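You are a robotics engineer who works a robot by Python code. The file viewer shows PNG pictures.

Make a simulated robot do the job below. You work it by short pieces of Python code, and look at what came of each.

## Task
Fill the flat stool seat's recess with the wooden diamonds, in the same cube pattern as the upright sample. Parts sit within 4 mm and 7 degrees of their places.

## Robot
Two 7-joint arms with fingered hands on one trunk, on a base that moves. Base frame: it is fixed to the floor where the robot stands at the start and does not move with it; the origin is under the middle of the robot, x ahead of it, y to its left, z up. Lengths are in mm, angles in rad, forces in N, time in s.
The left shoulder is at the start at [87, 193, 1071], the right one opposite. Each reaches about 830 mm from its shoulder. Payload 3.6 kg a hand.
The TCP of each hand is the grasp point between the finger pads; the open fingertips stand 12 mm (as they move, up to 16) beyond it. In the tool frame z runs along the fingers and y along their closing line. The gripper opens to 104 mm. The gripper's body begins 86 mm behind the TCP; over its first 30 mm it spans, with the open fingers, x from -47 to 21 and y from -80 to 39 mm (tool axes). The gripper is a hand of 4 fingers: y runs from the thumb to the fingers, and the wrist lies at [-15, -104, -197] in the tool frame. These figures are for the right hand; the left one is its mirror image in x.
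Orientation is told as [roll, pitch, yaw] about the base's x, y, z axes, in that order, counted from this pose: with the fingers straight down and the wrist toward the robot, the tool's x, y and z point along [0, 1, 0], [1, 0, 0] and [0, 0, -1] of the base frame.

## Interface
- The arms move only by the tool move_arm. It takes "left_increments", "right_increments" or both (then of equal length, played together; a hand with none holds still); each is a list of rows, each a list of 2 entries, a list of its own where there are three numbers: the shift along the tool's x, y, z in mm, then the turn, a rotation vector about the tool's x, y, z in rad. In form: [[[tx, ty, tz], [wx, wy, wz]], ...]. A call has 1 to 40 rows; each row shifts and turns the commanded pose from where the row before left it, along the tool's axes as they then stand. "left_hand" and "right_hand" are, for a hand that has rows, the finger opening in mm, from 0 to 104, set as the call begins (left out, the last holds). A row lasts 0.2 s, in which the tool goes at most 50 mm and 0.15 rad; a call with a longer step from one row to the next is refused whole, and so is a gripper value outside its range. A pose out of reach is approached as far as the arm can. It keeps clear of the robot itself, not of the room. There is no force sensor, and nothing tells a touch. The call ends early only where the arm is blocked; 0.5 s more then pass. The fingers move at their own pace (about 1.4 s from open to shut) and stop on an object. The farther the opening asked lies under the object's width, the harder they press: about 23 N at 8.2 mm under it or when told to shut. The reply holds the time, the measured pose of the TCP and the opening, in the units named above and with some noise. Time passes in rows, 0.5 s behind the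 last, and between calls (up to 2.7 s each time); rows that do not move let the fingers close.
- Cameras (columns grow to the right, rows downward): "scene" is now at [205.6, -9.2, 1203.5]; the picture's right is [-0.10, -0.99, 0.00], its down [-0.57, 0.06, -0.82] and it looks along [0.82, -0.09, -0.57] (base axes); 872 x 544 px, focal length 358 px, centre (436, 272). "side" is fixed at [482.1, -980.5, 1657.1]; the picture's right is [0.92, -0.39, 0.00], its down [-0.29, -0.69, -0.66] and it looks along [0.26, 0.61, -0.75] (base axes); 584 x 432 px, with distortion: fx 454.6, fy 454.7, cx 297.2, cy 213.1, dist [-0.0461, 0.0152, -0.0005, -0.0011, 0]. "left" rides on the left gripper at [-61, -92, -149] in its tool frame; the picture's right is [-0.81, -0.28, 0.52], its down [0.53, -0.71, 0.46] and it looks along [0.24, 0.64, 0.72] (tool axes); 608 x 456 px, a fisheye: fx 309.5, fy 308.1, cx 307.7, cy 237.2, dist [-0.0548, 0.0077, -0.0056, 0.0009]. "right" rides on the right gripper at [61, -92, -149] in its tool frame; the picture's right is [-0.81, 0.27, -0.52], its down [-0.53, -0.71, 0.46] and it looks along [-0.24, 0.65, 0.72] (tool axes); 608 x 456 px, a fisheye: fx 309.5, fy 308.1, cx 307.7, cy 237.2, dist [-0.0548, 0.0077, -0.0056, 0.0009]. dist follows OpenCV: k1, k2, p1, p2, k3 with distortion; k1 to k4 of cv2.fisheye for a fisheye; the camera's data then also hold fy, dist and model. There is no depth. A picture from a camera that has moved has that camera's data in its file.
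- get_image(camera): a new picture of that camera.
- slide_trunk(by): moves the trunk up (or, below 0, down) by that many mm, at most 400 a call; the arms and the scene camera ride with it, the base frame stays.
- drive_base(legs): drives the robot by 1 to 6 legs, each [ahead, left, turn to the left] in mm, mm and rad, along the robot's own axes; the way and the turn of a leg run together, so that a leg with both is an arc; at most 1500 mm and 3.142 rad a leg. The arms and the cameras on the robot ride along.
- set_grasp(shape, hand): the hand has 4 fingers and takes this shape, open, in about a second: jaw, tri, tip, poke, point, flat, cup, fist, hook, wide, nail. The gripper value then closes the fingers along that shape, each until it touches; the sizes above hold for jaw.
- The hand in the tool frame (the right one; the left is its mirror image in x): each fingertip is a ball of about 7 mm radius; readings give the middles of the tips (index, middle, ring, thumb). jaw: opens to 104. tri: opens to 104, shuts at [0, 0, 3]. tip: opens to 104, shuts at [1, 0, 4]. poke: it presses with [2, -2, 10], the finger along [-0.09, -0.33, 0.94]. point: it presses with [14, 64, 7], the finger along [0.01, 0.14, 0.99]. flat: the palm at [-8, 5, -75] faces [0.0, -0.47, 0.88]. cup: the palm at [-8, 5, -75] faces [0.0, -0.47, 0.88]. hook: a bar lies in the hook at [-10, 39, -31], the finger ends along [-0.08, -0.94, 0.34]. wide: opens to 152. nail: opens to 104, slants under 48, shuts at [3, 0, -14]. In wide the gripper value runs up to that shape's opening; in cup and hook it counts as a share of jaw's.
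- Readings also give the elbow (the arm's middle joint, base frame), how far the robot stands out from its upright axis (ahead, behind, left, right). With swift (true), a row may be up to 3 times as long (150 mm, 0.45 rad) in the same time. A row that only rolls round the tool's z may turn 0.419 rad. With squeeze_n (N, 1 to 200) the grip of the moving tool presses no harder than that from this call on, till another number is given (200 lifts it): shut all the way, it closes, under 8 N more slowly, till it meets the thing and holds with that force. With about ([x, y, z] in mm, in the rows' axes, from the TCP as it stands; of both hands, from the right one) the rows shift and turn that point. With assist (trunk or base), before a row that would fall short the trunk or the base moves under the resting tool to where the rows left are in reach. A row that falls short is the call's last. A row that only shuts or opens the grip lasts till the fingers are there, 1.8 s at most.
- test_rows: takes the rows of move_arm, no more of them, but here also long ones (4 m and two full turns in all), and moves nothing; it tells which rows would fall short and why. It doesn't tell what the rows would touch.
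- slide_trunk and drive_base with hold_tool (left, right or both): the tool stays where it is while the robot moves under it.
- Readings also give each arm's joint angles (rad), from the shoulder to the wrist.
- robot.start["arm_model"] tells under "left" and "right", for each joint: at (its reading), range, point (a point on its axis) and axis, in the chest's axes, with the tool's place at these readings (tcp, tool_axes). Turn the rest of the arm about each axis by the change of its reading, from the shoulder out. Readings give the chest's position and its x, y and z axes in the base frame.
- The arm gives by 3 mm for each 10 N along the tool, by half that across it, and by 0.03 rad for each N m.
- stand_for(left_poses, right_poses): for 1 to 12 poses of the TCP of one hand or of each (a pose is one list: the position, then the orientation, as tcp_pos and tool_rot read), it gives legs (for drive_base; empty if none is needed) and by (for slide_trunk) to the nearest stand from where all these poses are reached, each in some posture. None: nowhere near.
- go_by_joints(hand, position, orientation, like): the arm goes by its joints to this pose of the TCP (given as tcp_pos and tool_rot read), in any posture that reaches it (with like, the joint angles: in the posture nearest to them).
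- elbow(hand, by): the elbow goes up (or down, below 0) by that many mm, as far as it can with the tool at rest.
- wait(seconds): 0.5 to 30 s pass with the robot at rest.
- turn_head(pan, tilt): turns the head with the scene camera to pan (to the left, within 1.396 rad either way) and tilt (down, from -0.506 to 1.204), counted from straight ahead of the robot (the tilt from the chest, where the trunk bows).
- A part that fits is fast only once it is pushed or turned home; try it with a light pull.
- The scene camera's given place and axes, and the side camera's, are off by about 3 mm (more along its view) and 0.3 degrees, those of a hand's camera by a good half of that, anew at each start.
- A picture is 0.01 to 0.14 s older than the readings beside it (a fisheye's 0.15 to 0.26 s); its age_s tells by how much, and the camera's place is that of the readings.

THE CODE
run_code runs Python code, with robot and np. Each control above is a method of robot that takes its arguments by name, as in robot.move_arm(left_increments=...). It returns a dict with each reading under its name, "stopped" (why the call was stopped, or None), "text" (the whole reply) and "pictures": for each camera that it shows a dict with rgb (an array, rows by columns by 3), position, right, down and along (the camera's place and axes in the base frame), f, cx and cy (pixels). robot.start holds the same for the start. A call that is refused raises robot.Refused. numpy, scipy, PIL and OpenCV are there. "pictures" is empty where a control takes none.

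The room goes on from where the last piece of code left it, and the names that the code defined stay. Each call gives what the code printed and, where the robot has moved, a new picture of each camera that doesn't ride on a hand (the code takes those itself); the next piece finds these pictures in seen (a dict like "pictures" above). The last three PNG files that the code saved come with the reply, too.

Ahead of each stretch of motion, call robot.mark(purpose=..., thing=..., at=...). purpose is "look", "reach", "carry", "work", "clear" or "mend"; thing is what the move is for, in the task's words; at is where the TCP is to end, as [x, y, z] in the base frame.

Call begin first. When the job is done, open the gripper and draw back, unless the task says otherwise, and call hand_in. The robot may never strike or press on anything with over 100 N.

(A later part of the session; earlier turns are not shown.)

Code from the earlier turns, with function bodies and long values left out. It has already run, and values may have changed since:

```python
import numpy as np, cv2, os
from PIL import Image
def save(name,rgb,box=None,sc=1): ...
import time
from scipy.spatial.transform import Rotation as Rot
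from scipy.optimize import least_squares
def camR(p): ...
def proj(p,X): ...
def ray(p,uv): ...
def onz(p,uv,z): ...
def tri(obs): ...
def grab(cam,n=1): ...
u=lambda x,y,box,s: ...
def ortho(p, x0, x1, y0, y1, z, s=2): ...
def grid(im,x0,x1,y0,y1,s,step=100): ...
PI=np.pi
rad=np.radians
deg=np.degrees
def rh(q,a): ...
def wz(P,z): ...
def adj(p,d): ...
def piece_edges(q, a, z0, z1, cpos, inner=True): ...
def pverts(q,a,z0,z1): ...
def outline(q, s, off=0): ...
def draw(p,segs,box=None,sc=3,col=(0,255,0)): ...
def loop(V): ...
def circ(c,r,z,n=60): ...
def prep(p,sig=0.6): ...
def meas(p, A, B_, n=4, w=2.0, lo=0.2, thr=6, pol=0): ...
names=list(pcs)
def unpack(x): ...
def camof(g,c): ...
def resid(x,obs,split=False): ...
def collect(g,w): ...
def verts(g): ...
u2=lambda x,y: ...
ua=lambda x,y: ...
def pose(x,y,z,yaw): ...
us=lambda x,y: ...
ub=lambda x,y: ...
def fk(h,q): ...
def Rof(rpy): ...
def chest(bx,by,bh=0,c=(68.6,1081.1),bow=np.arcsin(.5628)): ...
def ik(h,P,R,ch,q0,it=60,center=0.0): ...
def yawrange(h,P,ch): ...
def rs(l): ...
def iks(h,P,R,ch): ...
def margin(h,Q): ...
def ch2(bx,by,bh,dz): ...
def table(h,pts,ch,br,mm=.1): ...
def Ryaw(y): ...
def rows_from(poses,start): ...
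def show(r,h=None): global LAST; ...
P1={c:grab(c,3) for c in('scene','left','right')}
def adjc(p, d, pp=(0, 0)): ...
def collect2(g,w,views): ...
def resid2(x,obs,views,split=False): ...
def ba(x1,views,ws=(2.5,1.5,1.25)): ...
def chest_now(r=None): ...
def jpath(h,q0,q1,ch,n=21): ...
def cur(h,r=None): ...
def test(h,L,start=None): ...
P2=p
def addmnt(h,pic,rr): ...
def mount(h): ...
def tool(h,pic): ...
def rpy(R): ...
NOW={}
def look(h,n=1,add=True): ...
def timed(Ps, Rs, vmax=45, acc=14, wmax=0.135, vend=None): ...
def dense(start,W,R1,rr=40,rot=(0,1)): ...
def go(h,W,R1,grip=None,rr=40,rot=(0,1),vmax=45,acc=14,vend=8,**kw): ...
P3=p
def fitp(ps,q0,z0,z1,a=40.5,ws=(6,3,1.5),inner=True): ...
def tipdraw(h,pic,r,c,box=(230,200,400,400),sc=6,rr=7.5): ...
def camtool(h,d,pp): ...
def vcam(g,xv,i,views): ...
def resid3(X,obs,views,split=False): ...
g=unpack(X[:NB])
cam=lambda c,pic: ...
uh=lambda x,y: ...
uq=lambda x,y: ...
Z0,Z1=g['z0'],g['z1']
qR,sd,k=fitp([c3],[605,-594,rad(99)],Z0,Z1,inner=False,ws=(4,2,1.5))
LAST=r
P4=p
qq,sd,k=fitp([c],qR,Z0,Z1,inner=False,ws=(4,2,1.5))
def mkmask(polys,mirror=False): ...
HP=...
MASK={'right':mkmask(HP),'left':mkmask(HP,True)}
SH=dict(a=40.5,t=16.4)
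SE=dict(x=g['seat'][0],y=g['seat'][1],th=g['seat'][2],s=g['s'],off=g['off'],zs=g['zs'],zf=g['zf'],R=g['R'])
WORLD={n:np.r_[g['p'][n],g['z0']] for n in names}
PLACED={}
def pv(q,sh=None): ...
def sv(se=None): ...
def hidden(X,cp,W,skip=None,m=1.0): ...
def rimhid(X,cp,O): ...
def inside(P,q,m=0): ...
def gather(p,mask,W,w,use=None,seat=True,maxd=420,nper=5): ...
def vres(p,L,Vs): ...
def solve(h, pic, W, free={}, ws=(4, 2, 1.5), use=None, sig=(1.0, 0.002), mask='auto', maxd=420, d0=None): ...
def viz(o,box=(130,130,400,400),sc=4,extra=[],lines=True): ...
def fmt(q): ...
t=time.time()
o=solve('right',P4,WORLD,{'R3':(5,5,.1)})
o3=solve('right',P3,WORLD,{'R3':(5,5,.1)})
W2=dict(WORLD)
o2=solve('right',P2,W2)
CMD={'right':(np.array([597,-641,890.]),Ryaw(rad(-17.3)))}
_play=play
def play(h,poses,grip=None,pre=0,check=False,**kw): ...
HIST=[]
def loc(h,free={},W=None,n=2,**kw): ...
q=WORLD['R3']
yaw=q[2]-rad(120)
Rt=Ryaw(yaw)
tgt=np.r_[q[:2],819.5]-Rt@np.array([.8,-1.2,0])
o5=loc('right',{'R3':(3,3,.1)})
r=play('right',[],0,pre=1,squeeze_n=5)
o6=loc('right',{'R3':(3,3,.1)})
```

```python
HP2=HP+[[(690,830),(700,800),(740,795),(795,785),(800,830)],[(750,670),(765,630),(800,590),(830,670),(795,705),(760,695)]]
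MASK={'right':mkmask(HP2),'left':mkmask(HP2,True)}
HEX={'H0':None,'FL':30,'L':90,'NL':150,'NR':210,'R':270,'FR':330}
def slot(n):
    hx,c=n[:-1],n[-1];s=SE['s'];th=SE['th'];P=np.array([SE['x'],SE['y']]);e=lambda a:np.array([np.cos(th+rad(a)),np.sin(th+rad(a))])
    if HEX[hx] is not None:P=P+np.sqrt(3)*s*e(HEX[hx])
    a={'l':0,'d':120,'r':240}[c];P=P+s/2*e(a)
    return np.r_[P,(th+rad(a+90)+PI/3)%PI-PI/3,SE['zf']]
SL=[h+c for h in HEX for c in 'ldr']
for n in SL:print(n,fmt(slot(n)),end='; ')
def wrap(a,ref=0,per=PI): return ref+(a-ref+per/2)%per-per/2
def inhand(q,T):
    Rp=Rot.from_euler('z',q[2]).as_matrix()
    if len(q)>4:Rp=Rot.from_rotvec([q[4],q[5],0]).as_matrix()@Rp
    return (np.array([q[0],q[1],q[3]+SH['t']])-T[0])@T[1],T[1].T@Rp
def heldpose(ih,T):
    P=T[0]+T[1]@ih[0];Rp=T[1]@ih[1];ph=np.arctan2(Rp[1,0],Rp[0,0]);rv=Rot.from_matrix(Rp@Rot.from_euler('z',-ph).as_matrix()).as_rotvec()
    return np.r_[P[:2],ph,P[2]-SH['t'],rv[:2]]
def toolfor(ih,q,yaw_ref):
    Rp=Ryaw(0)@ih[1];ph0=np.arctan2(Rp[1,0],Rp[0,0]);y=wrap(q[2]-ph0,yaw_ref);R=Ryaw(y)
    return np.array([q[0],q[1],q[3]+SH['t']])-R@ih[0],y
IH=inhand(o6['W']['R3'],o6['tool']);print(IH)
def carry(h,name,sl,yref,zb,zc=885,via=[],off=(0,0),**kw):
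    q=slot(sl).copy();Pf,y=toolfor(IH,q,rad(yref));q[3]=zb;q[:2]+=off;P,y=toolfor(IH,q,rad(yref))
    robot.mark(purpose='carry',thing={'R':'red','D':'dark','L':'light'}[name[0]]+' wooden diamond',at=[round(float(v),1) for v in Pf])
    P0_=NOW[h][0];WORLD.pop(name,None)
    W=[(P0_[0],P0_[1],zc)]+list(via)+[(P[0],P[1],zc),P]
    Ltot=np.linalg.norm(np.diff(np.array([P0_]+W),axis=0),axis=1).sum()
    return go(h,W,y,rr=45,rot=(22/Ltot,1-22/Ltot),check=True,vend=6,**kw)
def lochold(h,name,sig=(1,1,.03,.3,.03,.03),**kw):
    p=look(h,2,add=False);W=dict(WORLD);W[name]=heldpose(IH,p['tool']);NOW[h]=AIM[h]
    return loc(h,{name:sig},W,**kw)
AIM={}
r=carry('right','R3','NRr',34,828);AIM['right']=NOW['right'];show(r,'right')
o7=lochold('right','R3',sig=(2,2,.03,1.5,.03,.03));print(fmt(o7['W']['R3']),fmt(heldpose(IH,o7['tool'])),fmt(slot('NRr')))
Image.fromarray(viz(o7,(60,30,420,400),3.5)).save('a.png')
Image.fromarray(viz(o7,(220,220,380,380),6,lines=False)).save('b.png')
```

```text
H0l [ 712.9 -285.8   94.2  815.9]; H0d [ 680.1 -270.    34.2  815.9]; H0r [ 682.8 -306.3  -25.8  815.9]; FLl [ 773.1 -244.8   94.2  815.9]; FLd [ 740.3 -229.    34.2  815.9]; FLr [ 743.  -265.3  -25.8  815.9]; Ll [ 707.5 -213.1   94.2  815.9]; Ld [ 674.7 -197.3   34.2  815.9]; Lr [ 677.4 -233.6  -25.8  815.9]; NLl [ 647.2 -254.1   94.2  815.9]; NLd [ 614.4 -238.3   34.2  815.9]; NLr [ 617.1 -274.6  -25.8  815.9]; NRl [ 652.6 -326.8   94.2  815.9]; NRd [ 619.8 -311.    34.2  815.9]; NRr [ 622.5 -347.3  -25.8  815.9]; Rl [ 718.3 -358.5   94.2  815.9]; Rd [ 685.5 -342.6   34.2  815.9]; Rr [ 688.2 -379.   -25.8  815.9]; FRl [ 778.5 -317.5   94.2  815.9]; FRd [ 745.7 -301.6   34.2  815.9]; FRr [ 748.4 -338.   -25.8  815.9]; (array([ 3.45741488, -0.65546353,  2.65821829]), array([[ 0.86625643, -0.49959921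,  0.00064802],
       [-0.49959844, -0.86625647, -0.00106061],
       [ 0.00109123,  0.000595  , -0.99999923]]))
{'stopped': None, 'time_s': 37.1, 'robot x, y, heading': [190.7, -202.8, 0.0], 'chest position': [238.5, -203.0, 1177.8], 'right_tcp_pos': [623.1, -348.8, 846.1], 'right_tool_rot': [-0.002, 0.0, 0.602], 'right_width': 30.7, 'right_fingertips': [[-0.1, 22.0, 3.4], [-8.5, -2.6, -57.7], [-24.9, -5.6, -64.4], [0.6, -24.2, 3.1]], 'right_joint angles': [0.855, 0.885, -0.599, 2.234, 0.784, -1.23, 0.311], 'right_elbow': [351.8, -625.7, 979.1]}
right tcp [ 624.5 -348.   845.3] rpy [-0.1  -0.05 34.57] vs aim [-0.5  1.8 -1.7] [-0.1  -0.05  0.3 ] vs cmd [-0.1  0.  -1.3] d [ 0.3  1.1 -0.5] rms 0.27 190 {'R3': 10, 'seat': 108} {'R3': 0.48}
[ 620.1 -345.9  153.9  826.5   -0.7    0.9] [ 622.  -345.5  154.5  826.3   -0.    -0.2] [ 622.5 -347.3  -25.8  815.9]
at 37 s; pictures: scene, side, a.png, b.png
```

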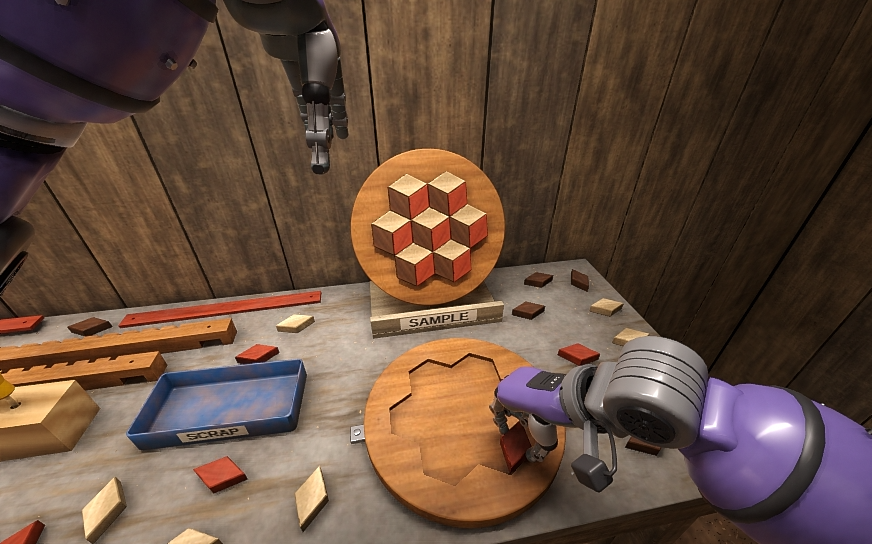

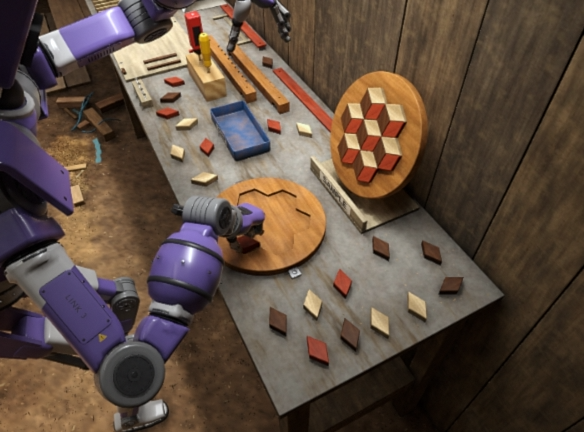

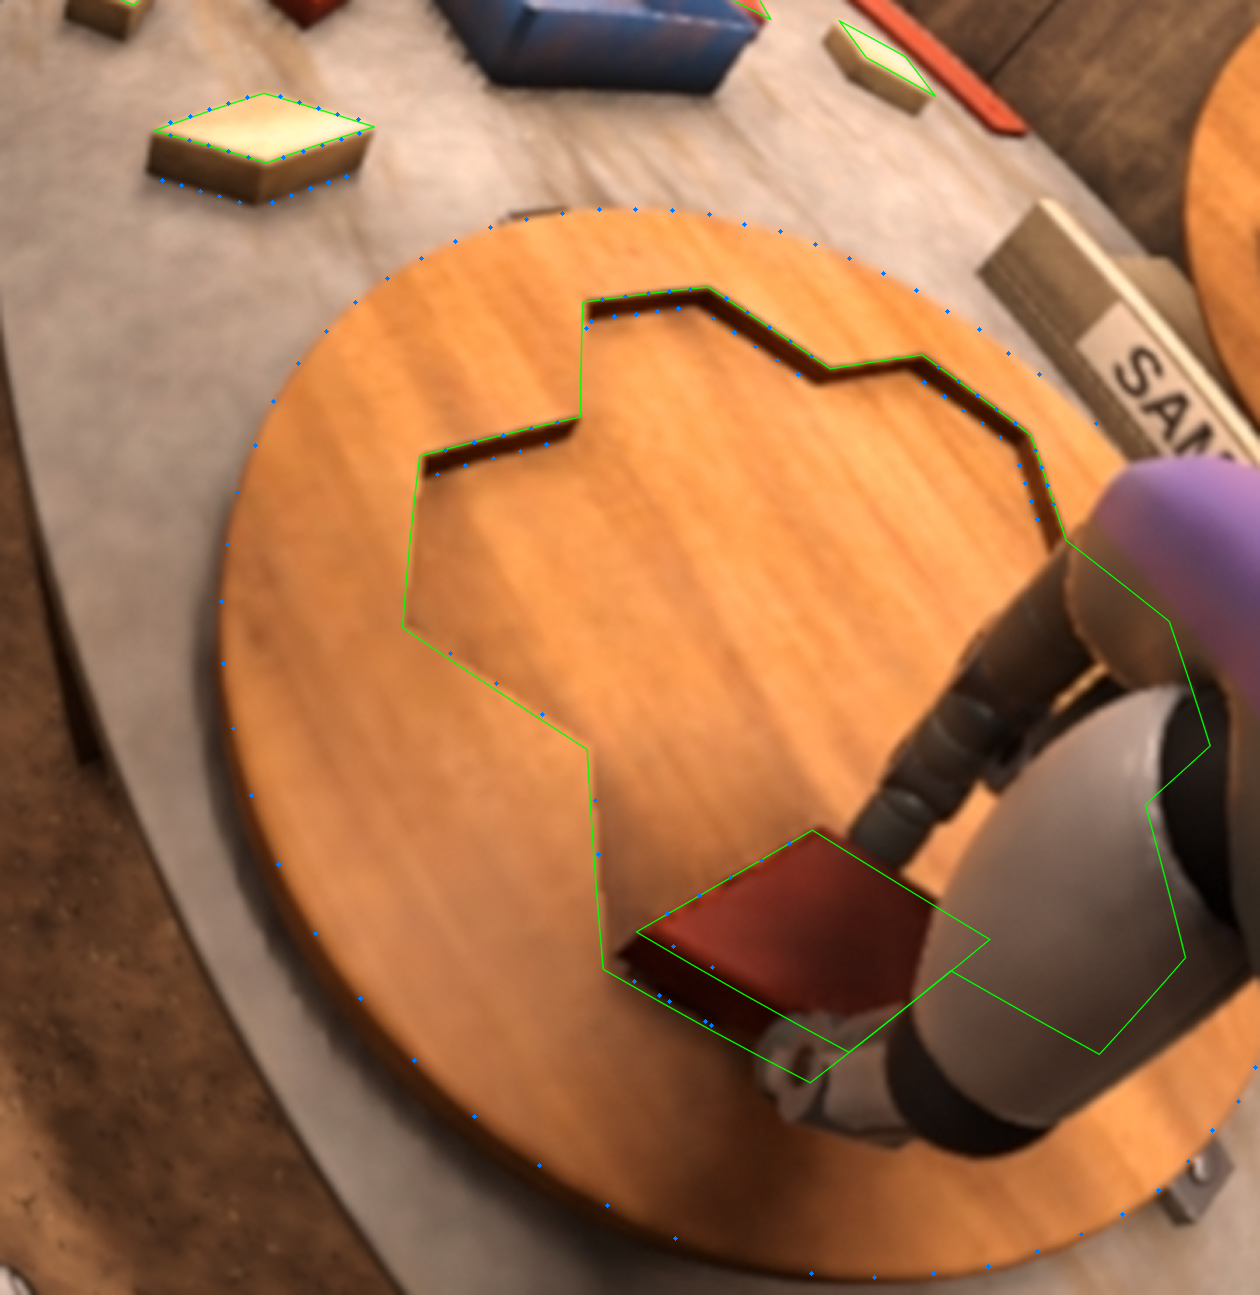

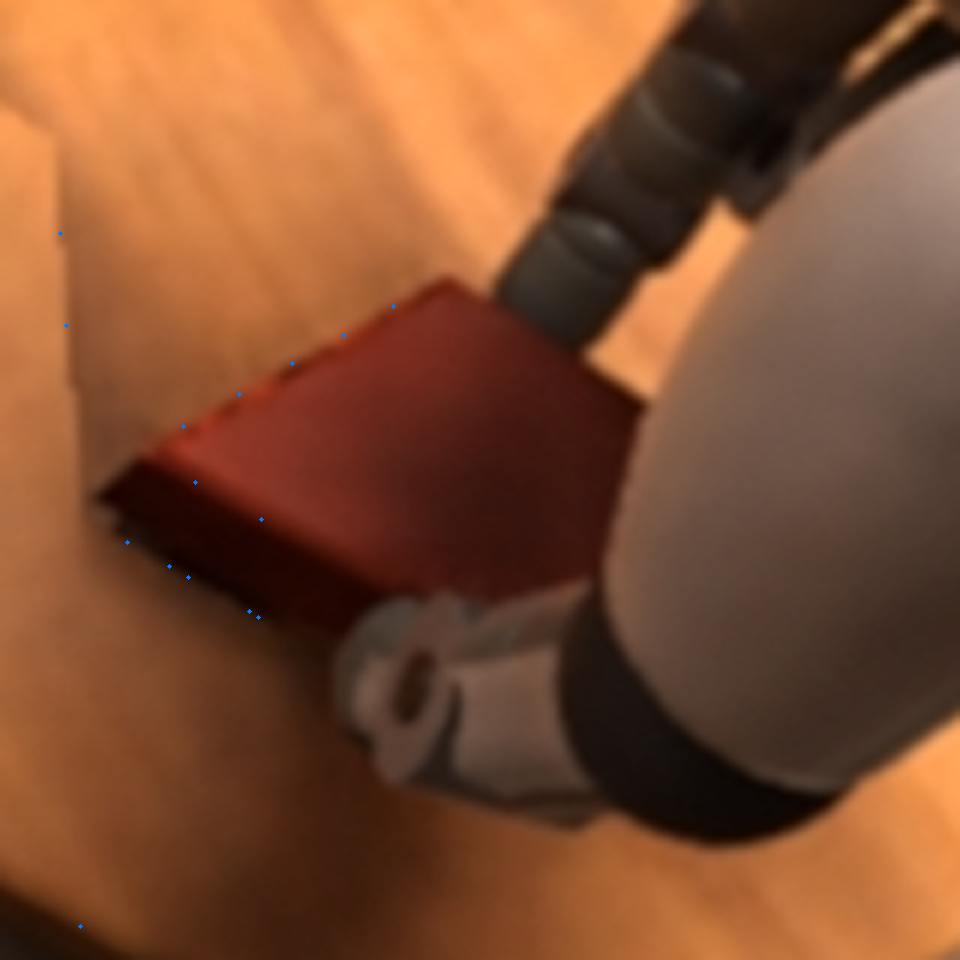

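```python
TH=[[(945,560),(1520,478),(1520,1140),(1245,1140),(1190,950),(1090,890),(1040,780),(900,905),(790,932),(690,915),(676,870),(686,815),(700,800),(740,797),(793,788),(803,740),(825,680),(870,625)]]
HMASK={'right':mkmask(TH),'left':mkmask(TH,True)}
def fitheld(h,o,q0,ws=(2.5,1.5),sig=(1.5,1.5,.03),bot=False):
    # the held diamond in an already placed picture: its two far top edges, height and tilt as picked
    c=o['c'];q=q0.copy();sig=np.array(sig);z=np.zeros(len(sig))
    def un(z):
        q=q0.copy();q[:len(z)]+=z*sig;return q
    for w in ws:
        q=un(z);V=pv(q);L=[]
        for i,j,k in piece_edges(q,SH['a'],0,0,c['position']):
            if k=='in' or(k=='bot' and not bot):continue
            for m in meas(c,V[i],V[j],12,w,.08,5):
                u_,v_=np.round(m[1]).astype(int)
                if HMASK[h][v_,u_]:L.append(('h',i,j,m[0],m[1],m[2],1. if k=='top' else .6))
        def f(z):
            r=vres(c,L,{'h':pv(un(z))});return np.r_[np.sign(r)*np.sqrt(np.log1p(r*r)),z]
        z=least_squares(f,z).x
    r=vres(c,L,{'h':pv(un(z))})*.6
    return un(z),L,float(np.sqrt(np.mean(r*r))) if len(L) else 9
for oo in(o6,o7):
    q0=heldpose(IH,oo['tool']);qh,L,e=fitheld('right',oo,q0);print(fmt(q0),fmt(qh),len(L),e,inhand(qh,oo['tool'])[0])
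def lochold(h,name,n=2):
    exp=NOW[h];p=look(h,n);W=dict(WORLD);W[name]=heldpose(IH,p['tool'])
    o=solve(h,p,W,use=[k for k in WORLD]);o['pic']=p;NOW[h]=o['tool']
    q0=heldpose(IH,o['tool']);qh,L,e=fitheld(h,o,q0);o['W'][name]=qh;o['L']=o['L']+L;o['held']=qh;o['ih']=inhand(qh,o['tool'])
    er=rpy(o['tool'][1])-rpy(exp[1]);HIST.append((h,exp,o['tool'],CMD.get(h),LAST[h+'_joint angles']))
    print(h,'tcp',np.round(o['tool'][0],1),'rpy',np.round(deg(rpy(o['tool'][1])),2),'vs aim',np.round(o['tool'][0]-exp[0],1),np.round(deg(er),2),'vs cmd',np.round(o['tool'][0]-CMD[h][0],1),'d',np.round(o['d'][:3],1),'rms',round(o['rms'],2),len(o['L']))
    print('   held',fmt(qh),'slip',fmt(qh-q0)[:3],len(L),round(e,2),'w',LAST[h+'_width'],LAST[h+'_fingertips'][0],LAST[h+'_fingertips'][3])
    return o
IH=inhand(qh,o7['tool']);NOW['right']=o7['tool']
q=slot('NRr');q[3]+=.7;P,y=toolfor(IH,q,rad(34));print(P,deg(y))
r=go('right',[P],y,vmax=4,acc=3,vend=2);show(r,'right')
o8=lochold('right','R3');print(fmt(slot('NRr')))
Image.fromarray(viz(o8,(180,180,400,380),5)).save('a.png')
```

```text
[ 607.3 -593.5   96.9  800.6   -0.     0. ] [ 607.2 -593.4   96.9  800.6   -0.     0. ] 19 0.23499734234603398 [ 3.53559697 -0.73809871  2.6583566 ]
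[ 622.  -345.5  154.5  826.3   -0.    -0.2] [ 622.3 -345.8  153.6  826.3   -0.    -0.2] 19 0.16617361797385402 [ 3.05634817 -0.51972013  2.65900771]
[ 624.70262521 -349.51727453  835.61787787] 35.18213955665985
{'stopped': None, 'time_s': 38.5, 'robot x, y, heading': [190.6, -202.8, 0.0], 'chest position': [238.5, -203.0, 1177.8], 'right_tcp_pos': [626.3, -350.0, 837.3], 'right_tool_rot': [-0.002, 0.0, 0.607], 'right_width': 31.7, 'right_fingertips': [[-0.1, 22.0, 3.4], [-8.5, -2.6, -57.7], [-24.9, -5.6, -64.4], [-1.3, -24.0, 3.3]], 'right_joint angles': [0.84, 0.885, -0.606, 2.213, 0.778, -1.203, 0.29], 'right_elbow': [349.4, -627.3, 979.8]}
right tcp [ 625.4 -349.1  836.7] rpy [-0.07 -0.01 34.96] vs aim [0.7 0.4 1.1] [-0.07 -0.01 -0.23] vs cmd [ 0.6  0.4 -0.2] d [-0.3  0.7 -0.4] rms 0.26 201
   held [ 623.5 -347.2  154.8  817.7   -0.    -0.1] slip [ 0.2 -0.2  0.8] 19 0.24 w 31.7 [-0.1, 22.0, 3.4] [-1.3, -24.0, 3.3]
[ 622.5 -347.3  -25.8  815.9]
at 39 s; pictures: scene, side, a.png
```

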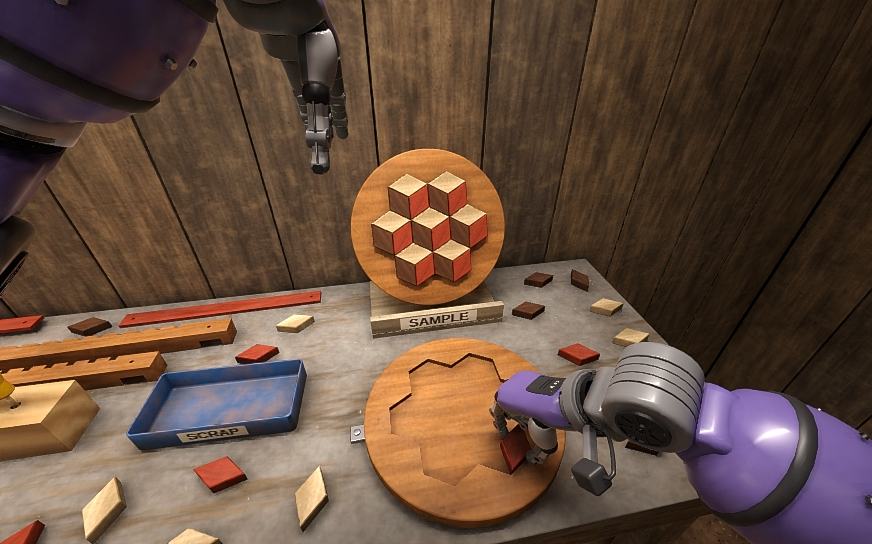

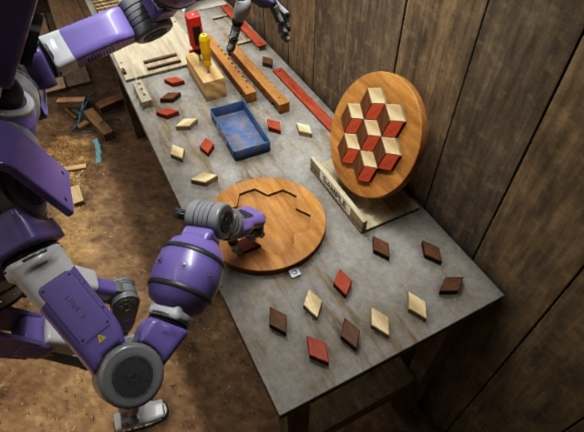

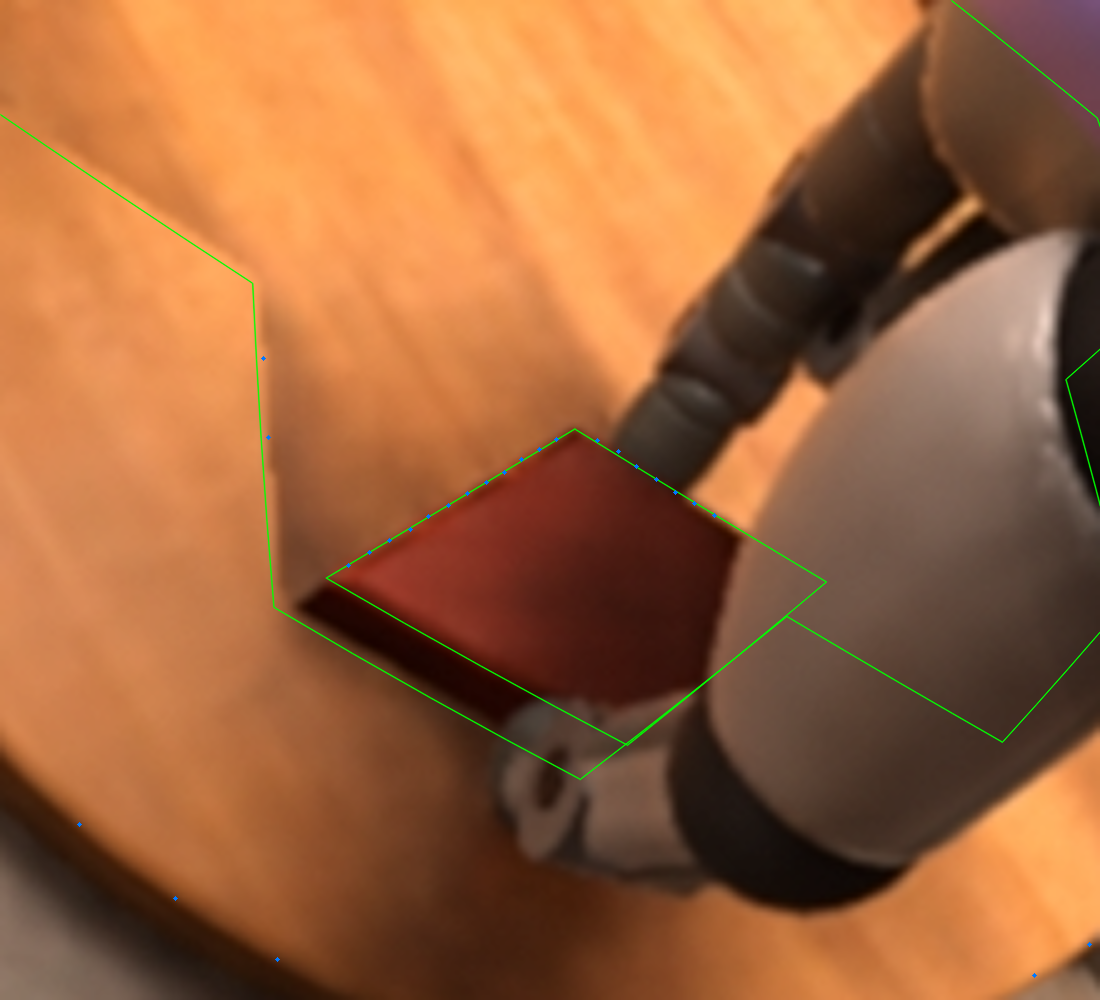

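```python
robot.mark(purpose='clear',thing='red wooden diamond',at=[625,-349,885])
r=play('right',[],45,pre=1);show(r,'right')
WORLD['R3']=np.r_[o8['held'][:3],SE['zf']];PLACED['R3']='NRr'
o9=loc('right',{'R3':(3,3,.06)},n=3);print(fmt(o9['W']['R3']),fmt(slot('NRr')))
qh,L,e=fitheld('right',o9,WORLD['R3']);print(fmt(qh),e)
Image.fromarray(viz(o9,(180,180,400,380),5)).save('a.png')
```

```text
{'stopped': None, 'time_s': 40.0, 'robot x, y, heading': [190.6, -202.8, 0.0], 'chest position': [238.5, -203.0, 1177.8], 'right_tcp_pos': [626.4, -350.0, 837.5], 'right_tool_rot': [-0.002, -0.002, 0.612], 'right_width': 45.0, 'right_fingertips': [[0.7, 29.6, 3.9], [-8.3, -4.1, -47.0], [-25.6, -6.6, -56.5], [-0.3, -29.5, 3.6]], 'right_joint angles': [0.841, 0.885, -0.606, 2.215, 0.778, -1.203, 0.29], 'right_elbow': [349.4, -627.3, 979.8]}
right tcp [ 625.5 -348.9  836.4] rpy [-0.1  -0.06 35.  ] vs aim [ 0.1  0.3 -0.4] [-0.03 -0.04  0.05] vs cmd [ 0.8  0.7 -0.6] d [-0.3  0.9 -0.9] rms 0.24 190 {'R3': 8, 'seat': 113} {'R3': 0.1}
[ 623.4 -346.8  155.3  815.9] [ 622.5 -347.3  -25.8  815.9]
[ 623.6 -346.8  155.2  815.9] 0.3039490574084983
at 40 s; pictures: scene, side, a.png
```

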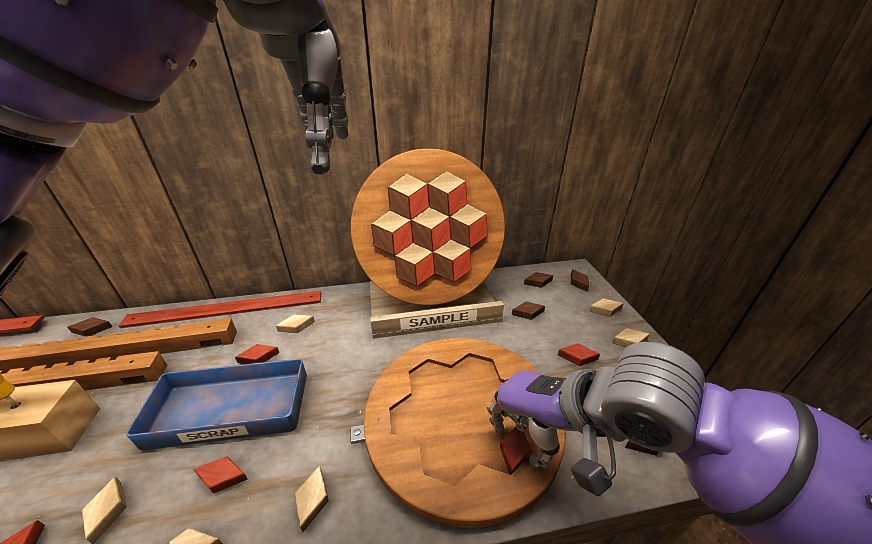

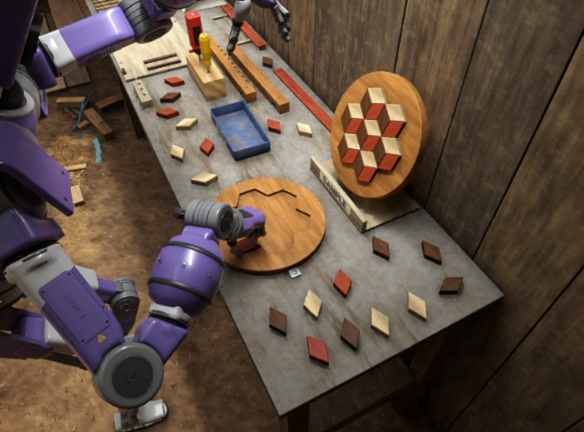

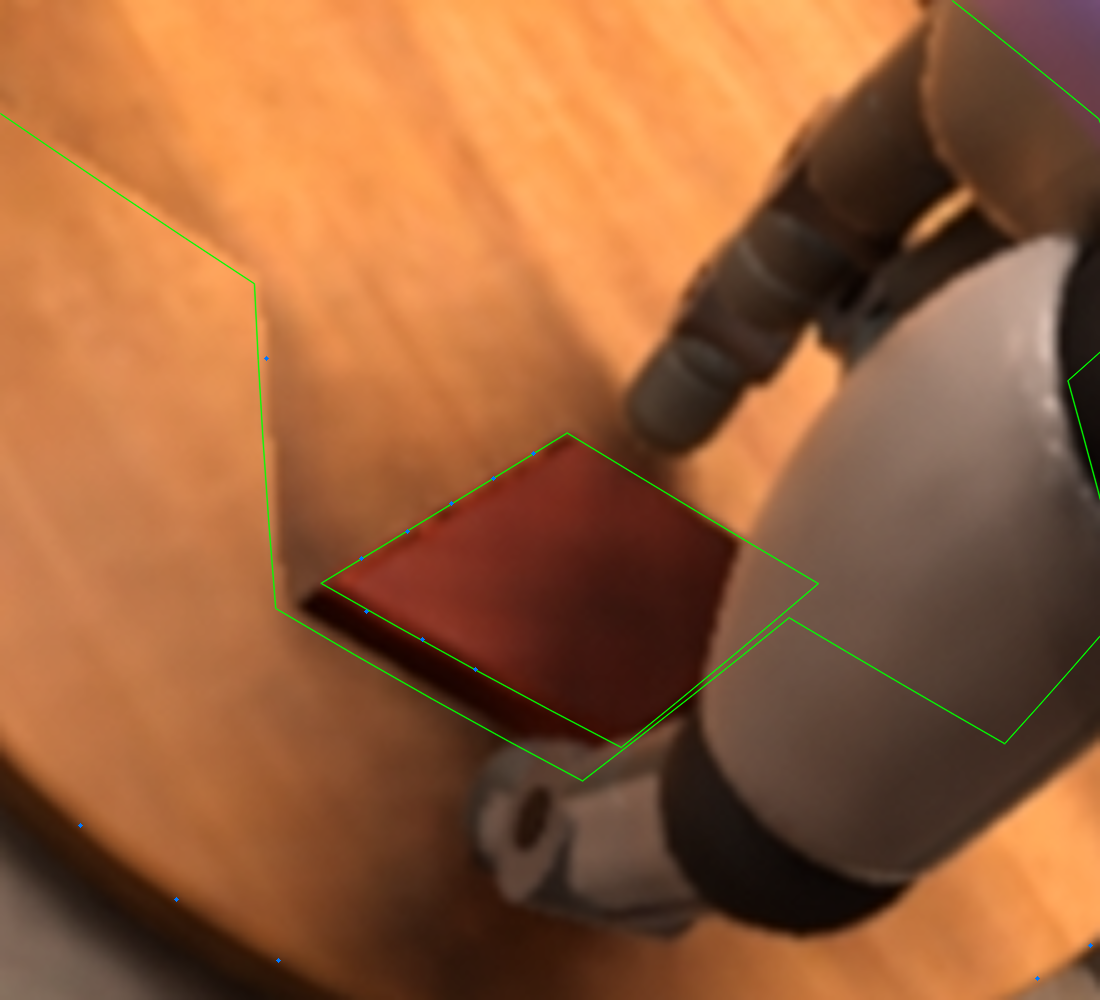

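```python
WORLD['R3']=np.r_[qh[:3],SE['zf']]
def joint(os_,keys,freep=[],shp=[],wcirc=.3):
    # refine seat / shape numbers and pieces over several placed pictures
    sgk=dict(x=1,y=1,th=.005,s=.3,off=.5,zs=1,zf=1,R=1,a=.4,t=.4);n=len(os_)
    sg=np.r_[[sgk[k] for k in keys+shp],np.tile([2,2,.04],len(freep)),np.tile([.7,.7,.7,.0015,.0015,.0015],n)]
    Ls=[[l[:6]+((l[6]*wcirc if(l[0]=='seat' and l[1]>=36) else l[6]),) for l in o['L'] if l[0]!='h'] for o in os_]
    def un(z):
        v=z*sg;se=dict(SE);sh=dict(SH);k=0
        for kk in keys:se[kk]+=v[k];k+=1
        for kk in shp:sh[kk]+=v[k];k+=1
        Wp={}
        for m in freep:Wp[m]=WORLD[m].copy();Wp[m][:3]+=v[k:k+3];Wp[m][3]=se['zf'] if m in PLACED else Wp[m][3];k+=3
        return se,sh,Wp,v[k:].reshape(-1,6)
    def f(z):
        se,sh,Wp,D=un(z);SV=sv(se);r=[]
        for o,L,d in zip(os_,Ls,D):
            c=dict(o['c']);Rd=Rot.from_rotvec(d[3:]).as_matrix();piv=o['tool'][0] if 'tool' in o else c['position']
            c['right'],c['down'],c['along']=camR(c)@Rd.T;c['position']=piv+Rd@(c['position']-piv)+d[:3]
            Vs={m:pv(Wp[m] if m in Wp and np.linalg.norm(o['W'][m][:2]-Wp[m][:2])<6 else o['W'][m],sh) for m in set(l[0] for l in L) if m!='seat'};Vs['seat']=SV
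            x=vres(c,L,Vs);r.append(np.sign(x)*np.sqrt(np.log1p(x*x)))
        return np.r_[np.concatenate(r),z]
    s=least_squares(f,np.zeros(len(sg)),max_nfev=12);sd=np.sqrt(np.diag(np.linalg.inv(s.jac.T@s.jac)))*sg
    return un(s.x)+(sd,)
ps=grab('scene',3);m=np.ones((544,872),np.uint8);m[335:,490:]=0
os1=solve('scene',P1['scene'],{k:v for k,v in WORLD.items() if k!='R3'},maxd=800,ws=(2,1.5))
os2=solve('scene',ps,WORLD,maxd=800,ws=(2,1.5),mask=m)
se,sh,Wp,D,sd=joint([o2,o3,o5,o7,o8,o9,os1,os2],['x','y','th','s','off','zs','zf','R'],[],['a','t'])
print({k:round(float(v),3) for k,v in se.items()},{k:round(float(v),3) for k,v in SE.items()},sh,np.round(sd[:10],2));print(np.round(D[:,:3],1))
for oo in(o7,o9):
    Vs={n:pv(q) for n,q in oo['W'].items()};Vs['seat']=sv();L=[l for l in oo['L'] if l[0]=='seat'];r_=vres(oo['c'],L,Vs)*.6/np.array([l[6] for l in L])
    for i in sorted(set(l[1] for l in L)):
        if i<36:print(i,np.round(np.mean([x for x,l in zip(r_,L) if l[1]==i]),2),end='; ')
    print();print([(l[1]-36,round(float(x),1)) for x,l in zip(r_,L) if l[1]>=36])
```

```text
{'x': 692.439, 'y': -287.099, 'th': 0.076, 's': 42.028, 'off': 0.343, 'zs': 823.935, 'zf': 816.005, 'R': 147.745} {'x': 691.903, 'y': -287.361, 'th': 0.074, 's': 42.076, 'off': 0.639, 'zs': 823.881, 'zf': 815.859, 'R': 147.385} {'a': np.float64(40.407800684545784), 't': np.float64(16.66447448233156)} [0.35 0.23 0.   0.16 0.29 0.34 0.37 0.31 0.08 0.1 ]
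[[ 0.  -0.1  0.1]
 [ 0.1  0.   0.1]
 [ 0.1 -0.1  0. ]
 [ 0.1 -0.  -0. ]
 [ 0.  -0.1  0. ]
 [ 0.1 -0.  -0. ]
 [-0.   0.1  0.1]
 [-0.   0.   0. ]]
0 -0.14; 1 -0.04; 3 0.03; 4 -0.09; 5 -1.42; 6 -0.24; 8 -1.48; 9 -1.42; 10 -1.33; 18 -0.25; 19 0.26; 21 0.03; 22 0.08; 24 -0.16; 
[(3, 1.6), (5, 0.6), (6, -0.4), (7, 0.3), (8, -0.4), (9, 0.1), (10, 0.2), (11, -0.0), (12, -0.1), (13, 0.4), (14, -0.2), (15, 0.6), (16, 0.4), (17, -0.2), (18, -0.0), (19, -0.2), (20, -0.3), (21, 0.2), (22, -0.2), (23, -0.4), (24, -0.2), (25, -0.0), (26, -0.1), (27, 0.1), (28, 0.5), (29, -0.4), (30, 0.2), (31, -0.1), (32, 0.4), (33, 0.3), (34, 0.3), (35, 0.5), (36, 0.7), (37, 0.7), (38, 0.7), (39, 0.5), (40, 0.6), (41, 0.5), (42, 0.4), (43, 0.9), (45, 0.4), (46, -0.3), (47, -0.9), (48, -0.8), (49, -1.3), (50, -1.2), (51, -0.6), (52, -0.0), (53, -0.6), (54, -1.1), (55, 0.3), (56, -0.0)]
0 -0.17; 1 -0.0; 2 -0.12; 3 0.03; 4 -0.04; 5 -0.64; 6 -0.06; 9 -1.61; 18 -0.24; 19 0.12; 20 0.1; 21 -0.0; 22 0.07; 24 -0.09; 
[(2, 0.3), (3, 0.7), (5, 0.4), (6, -0.7), (7, -0.0), (8, -0.3), (9, -0.1), (10, 0.1), (11, 0.2), (12, 0.4), (13, -0.0), (14, -0.0), (15, -0.1), (16, 0.1), (17, -0.1), (18, 0.1), (19, -0.4), (20, -0.0), (21, -0.4), (22, -0.2), (23, -0.1), (24, -0.3), (25, -0.3), (26, -0.3), (27, 0.2), (28, 0.1), (29, -0.2), (30, 0.8), (31, -0.8), (32, -0.5), (33, 0.6), (34, 0.2), (35, 0.4), (36, 0.7), (37, 0.6), (38, 0.3), (39, 0.1), (40, 0.3), (41, 0.4), (42, 0.2), (43, 0.6), (45, 0.2), (46, -0.6), (47, -1.3), (48, -1.1), (49, 0.9), (50, 0.2), (51, -1.0), (52, -0.1), (53, -1.2), (54, 0.6), (55, 0.3)]
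at 40 s; pictures: none, as the robot has not moved
```

```python
SE.update(x=692.3,y=-287.2,th=.075,s=42.03,off=.5,zs=823.9,zf=815.9,R=147.6);SH.update(a=40.45,t=16.45)
GC={'right':np.array([.3,-.9,0]),'left':np.array([-.3,-.9,0])}
TN=lambda n:{'R':'red','D':'dark','L':'light'}[n[0]]+' wooden diamond'
def recmd(h,k=.25):
    P,R=CMD[h];Pn,Rn=NOW[h]
    CMD[h]=(P+k*(Pn-P),Rot.from_rotvec(k*Rot.from_matrix(Rn@R.T).as_rotvec()).as_matrix()@R)
def reach(h,name,yref,zc=885,via=[],zg=819.8,grip=None,pre=0,check=True):
    q=WORLD[name];c=[wrap(q[2]+s*PI/3,rad(yref)) for s in(1,-1)];y=min(c,key=lambda a:abs(a-rad(yref)))
    P=np.r_[q[:2],zg]-Ryaw(y)@GC[h];recmd(h);NOW[h]=CMD[h];P0_=NOW[h][0]
    robot.mark(purpose='reach',thing=TN(name),at=[round(float(v),1) for v in P])
    W=([(P0_[0],P0_[1],zc)] if P0_[2]<zc-5 else [])+list(via)+[(P[0],P[1],zc),P]
    Lt=np.linalg.norm(np.diff(np.array([P0_]+W),axis=0),axis=1).sum()
    r=go(h,W,y,grip,rr=45,rot=(18/Lt,1-30/Lt),check=check,vend=5,pre=pre)
    o=loc(h,{name:(3,3,.08)},ws=(5,2.5,1.5));ih=inhand(o['W'][name],o['tool'])
    print('   piece',fmt(o['W'][name]),'map',fmt(q),'in tool',np.round(ih[0],1),'elbow',r[h+'_elbow'],r[h+'_joint angles'])
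    return o
def pinch(h,name):
    global IH
    r=play(h,[],0,pre=1,squeeze_n=5)
    o=loc(h,{name:(3,3,.08)});qh,L,e=fitheld(h,o,o['W'][name]);IH=inhand((qh+o['W'][name])/2,o['tool'])
    print('   pinched',r[h+'_width'],fmt(o['W'][name]),fmt(qh),round(e,2),'in tool',np.round(IH[0],1),r[h+'_fingertips'][0],r[h+'_fingertips'][3])
    return o
CMD['right']=(CMD['right'][0],o9['tool'][1])
oa=reach('right','D5',37,zc=875)
Image.fromarray(viz(oa,(130,130,400,400),4)).save('a.png')
```

```text
right tcp [ 627.2 -543.6  818.6] rpy [ 0.02  0.01 37.05] vs aim [ 1.4  0.9 -1.2] [0.02 0.01 0.06] vs cmd [ 1.4  0.9 -1.2] d [ 0.3  0.9 -0.6] rms 0.26 145 {'D5': 13, 'seat': 83} {'D5': 0.27}
   piece [ 624.7 -544.6   97.2  800.6] map [ 624.9 -544.9   97.   800.6] in tool [ 0.7 -2.5  1.5] elbow [284.0, -699.5, 1093.8] [0.496, 1.356, -0.332, 1.883, 1.496, -0.721, -0.389]
at 43 s; pictures: scene, side, a.png
```

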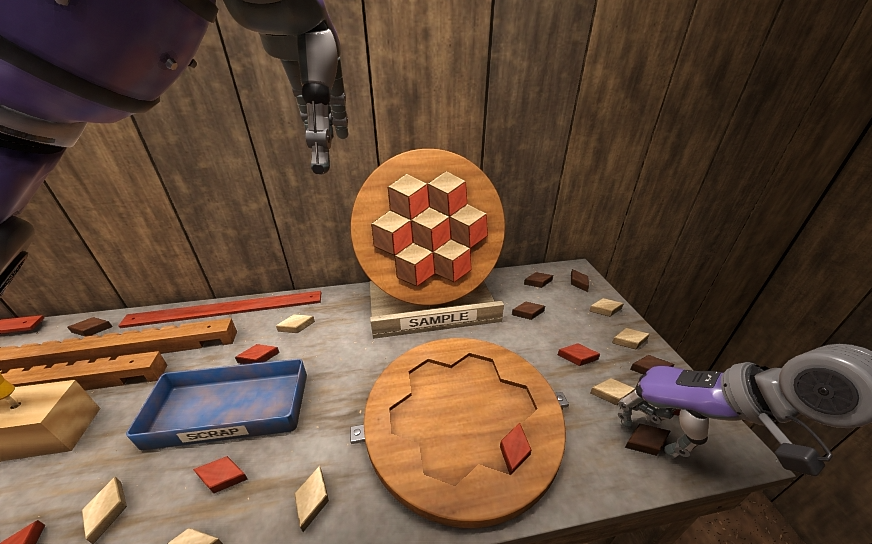

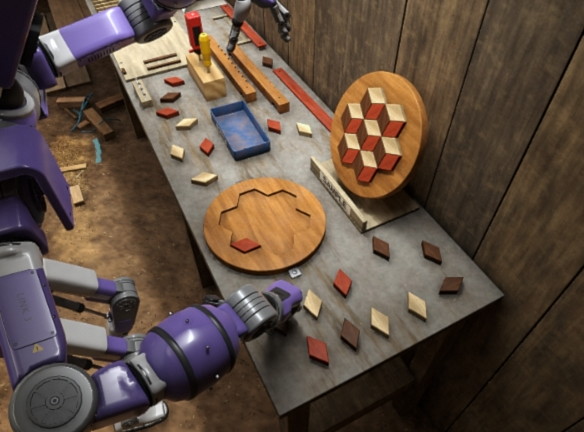

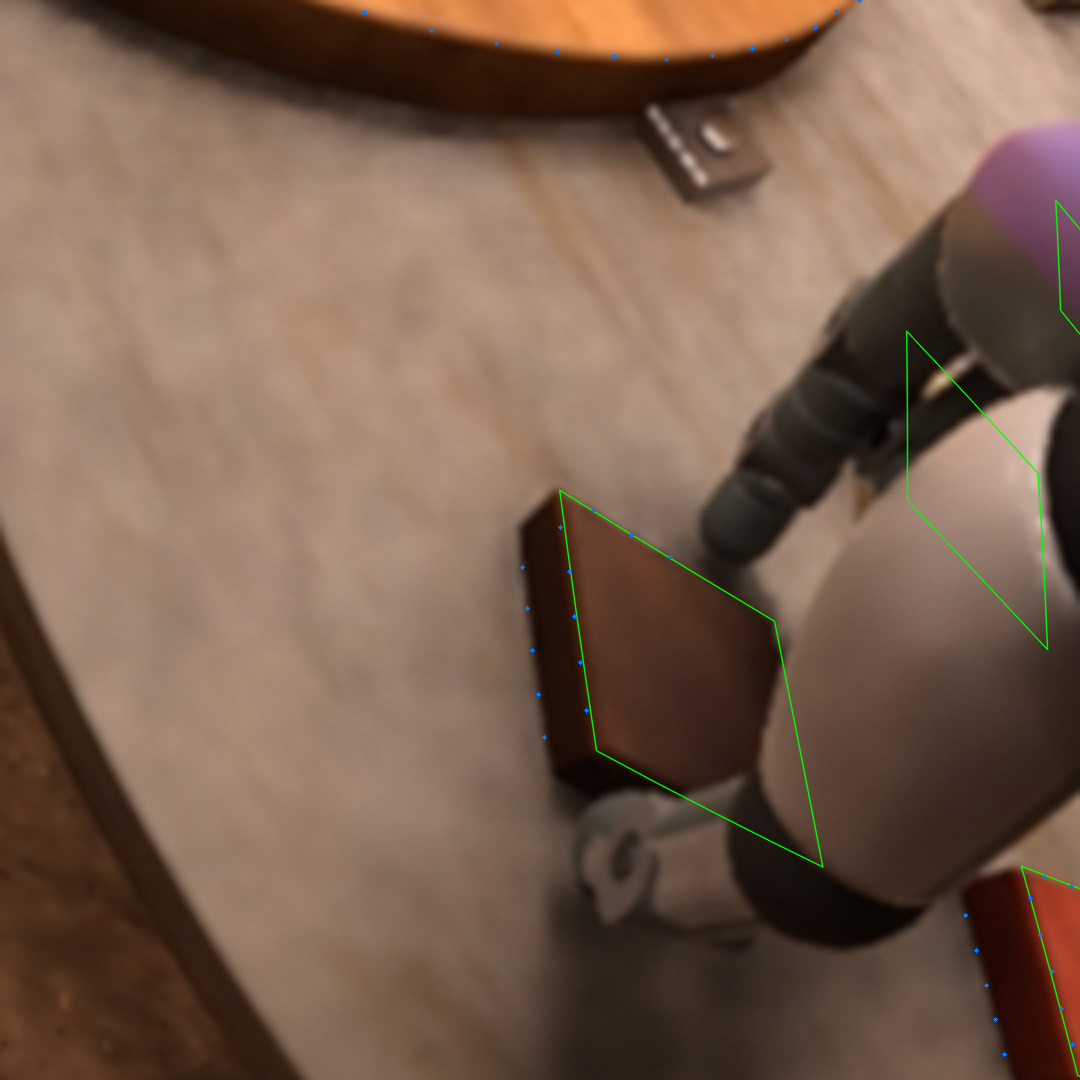

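```python
def fitheld(h,o,q0,ws=(2.5,1.5),sig=(1.0,1.0,.015),bot=True):
    c=o['c'];sig=np.array(sig);z=np.zeros(len(sig));O=sv()[:18,:2].astype(np.float32)
    oth={n:q for n,q in o['W'].items() if np.linalg.norm(q[:2]-q0[:2])>15}
    def un(z):
        q=q0.copy();q[:len(z)]+=z*sig;return q
    for w in ws:
        q=un(z);V=pv(q);L=[];E=piece_edges(q,SH['a'],0,0,c['position'])
        for i,j,k in E:
            if k=='bot' and not bot:continue
            near=np.mean(proj(c,V[[i,j]])[:,1])>315
            for m in meas(c,V[i],V[j],12,w,.08,5,pol={'in':1,'top':0,'bot':0}[k]):
                u_,v_=np.round(m[1]).astype(int);X=V[i]+(V[j]-V[i])*m[0]
                if HMASK[h][v_,u_] and not hidden(X,c['position'],oth) and not rimhid(X,c['position'],O):
                    L.append(('h',i,j,m[0],m[1],m[2],{'top':1.,'in':.6,'bot':.6}[k]*(.4 if near else 1)*min(1,m[3]/15)))
        def f(z):
            r=vres(c,L,{'h':pv(un(z))});return np.r_[np.sign(r)*np.sqrt(np.log1p(r*r)),z]
        z=least_squares(f,z).x
    r=vres(c,L,{'h':pv(un(z))})*.6
    return un(z),L,float(np.sqrt(np.mean(r*r))) if len(L) else 9
WORLD['D5']=oa['W']['D5']
ob=pinch('right','D5')
recmd('right');NOW['right']=CMD['right']
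r=carry('right','D5','NRd',-26,836);print(r['right_elbow'],r['right_joint angles'])
oc=lochold('right','D5');print(fmt(slot('NRd')))
Image.fromarray(viz(ob,(220,220,380,380),5)).save('a.png')
Image.fromarray(viz(oc,(60,30,420,400),3.5)).save('b.png')
```

```text
right tcp [ 627.1 -544.   818.4] rpy [ 0.02  0.02 37.03] vs aim [-0.1 -0.4 -0.2] [-0.01  0.02 -0.02] vs cmd [ 1.3  0.6 -1.4] d [ 0.1  0.8 -1. ] rms 0.26 146 {'D5': 12, 'seat': 84} {'D5': 0.31}
   pinched 33.3 [ 625.4 -544.1   96.9  800.6] [ 625.2 -544.1   96.8  800.6] 0.3 in tool [ 1.  -1.5  1.4] [0.1, 22.6, 3.3] [0.1, -25.5, 3.9]
[457.9, -558.8, 985.5] [1.281, 0.621, -1.166, 2.257, 0.342, -1.976, 1.621]
right tcp [ 621.4 -312.   855.8] rpy [ -0.13   0.38 -25.25] vs aim [0.1 0.4 2. ] [-0.13  0.38  0.3 ] vs cmd [0.1 0.4 2. ] d [-0.5  1.1  0.8] rms 0.16 165
   held [ 620.4 -310.2   34.9  838.     0.     0.4] slip [-0.   0.3  0.3] 38 0.31 w 29.5 [0.1, 22.6, 3.3] [0.1, -25.5, 3.9]
[ 620.3 -310.9   34.3  815.9]
at 47 s; pictures: scene, side, a.png, b.png
```

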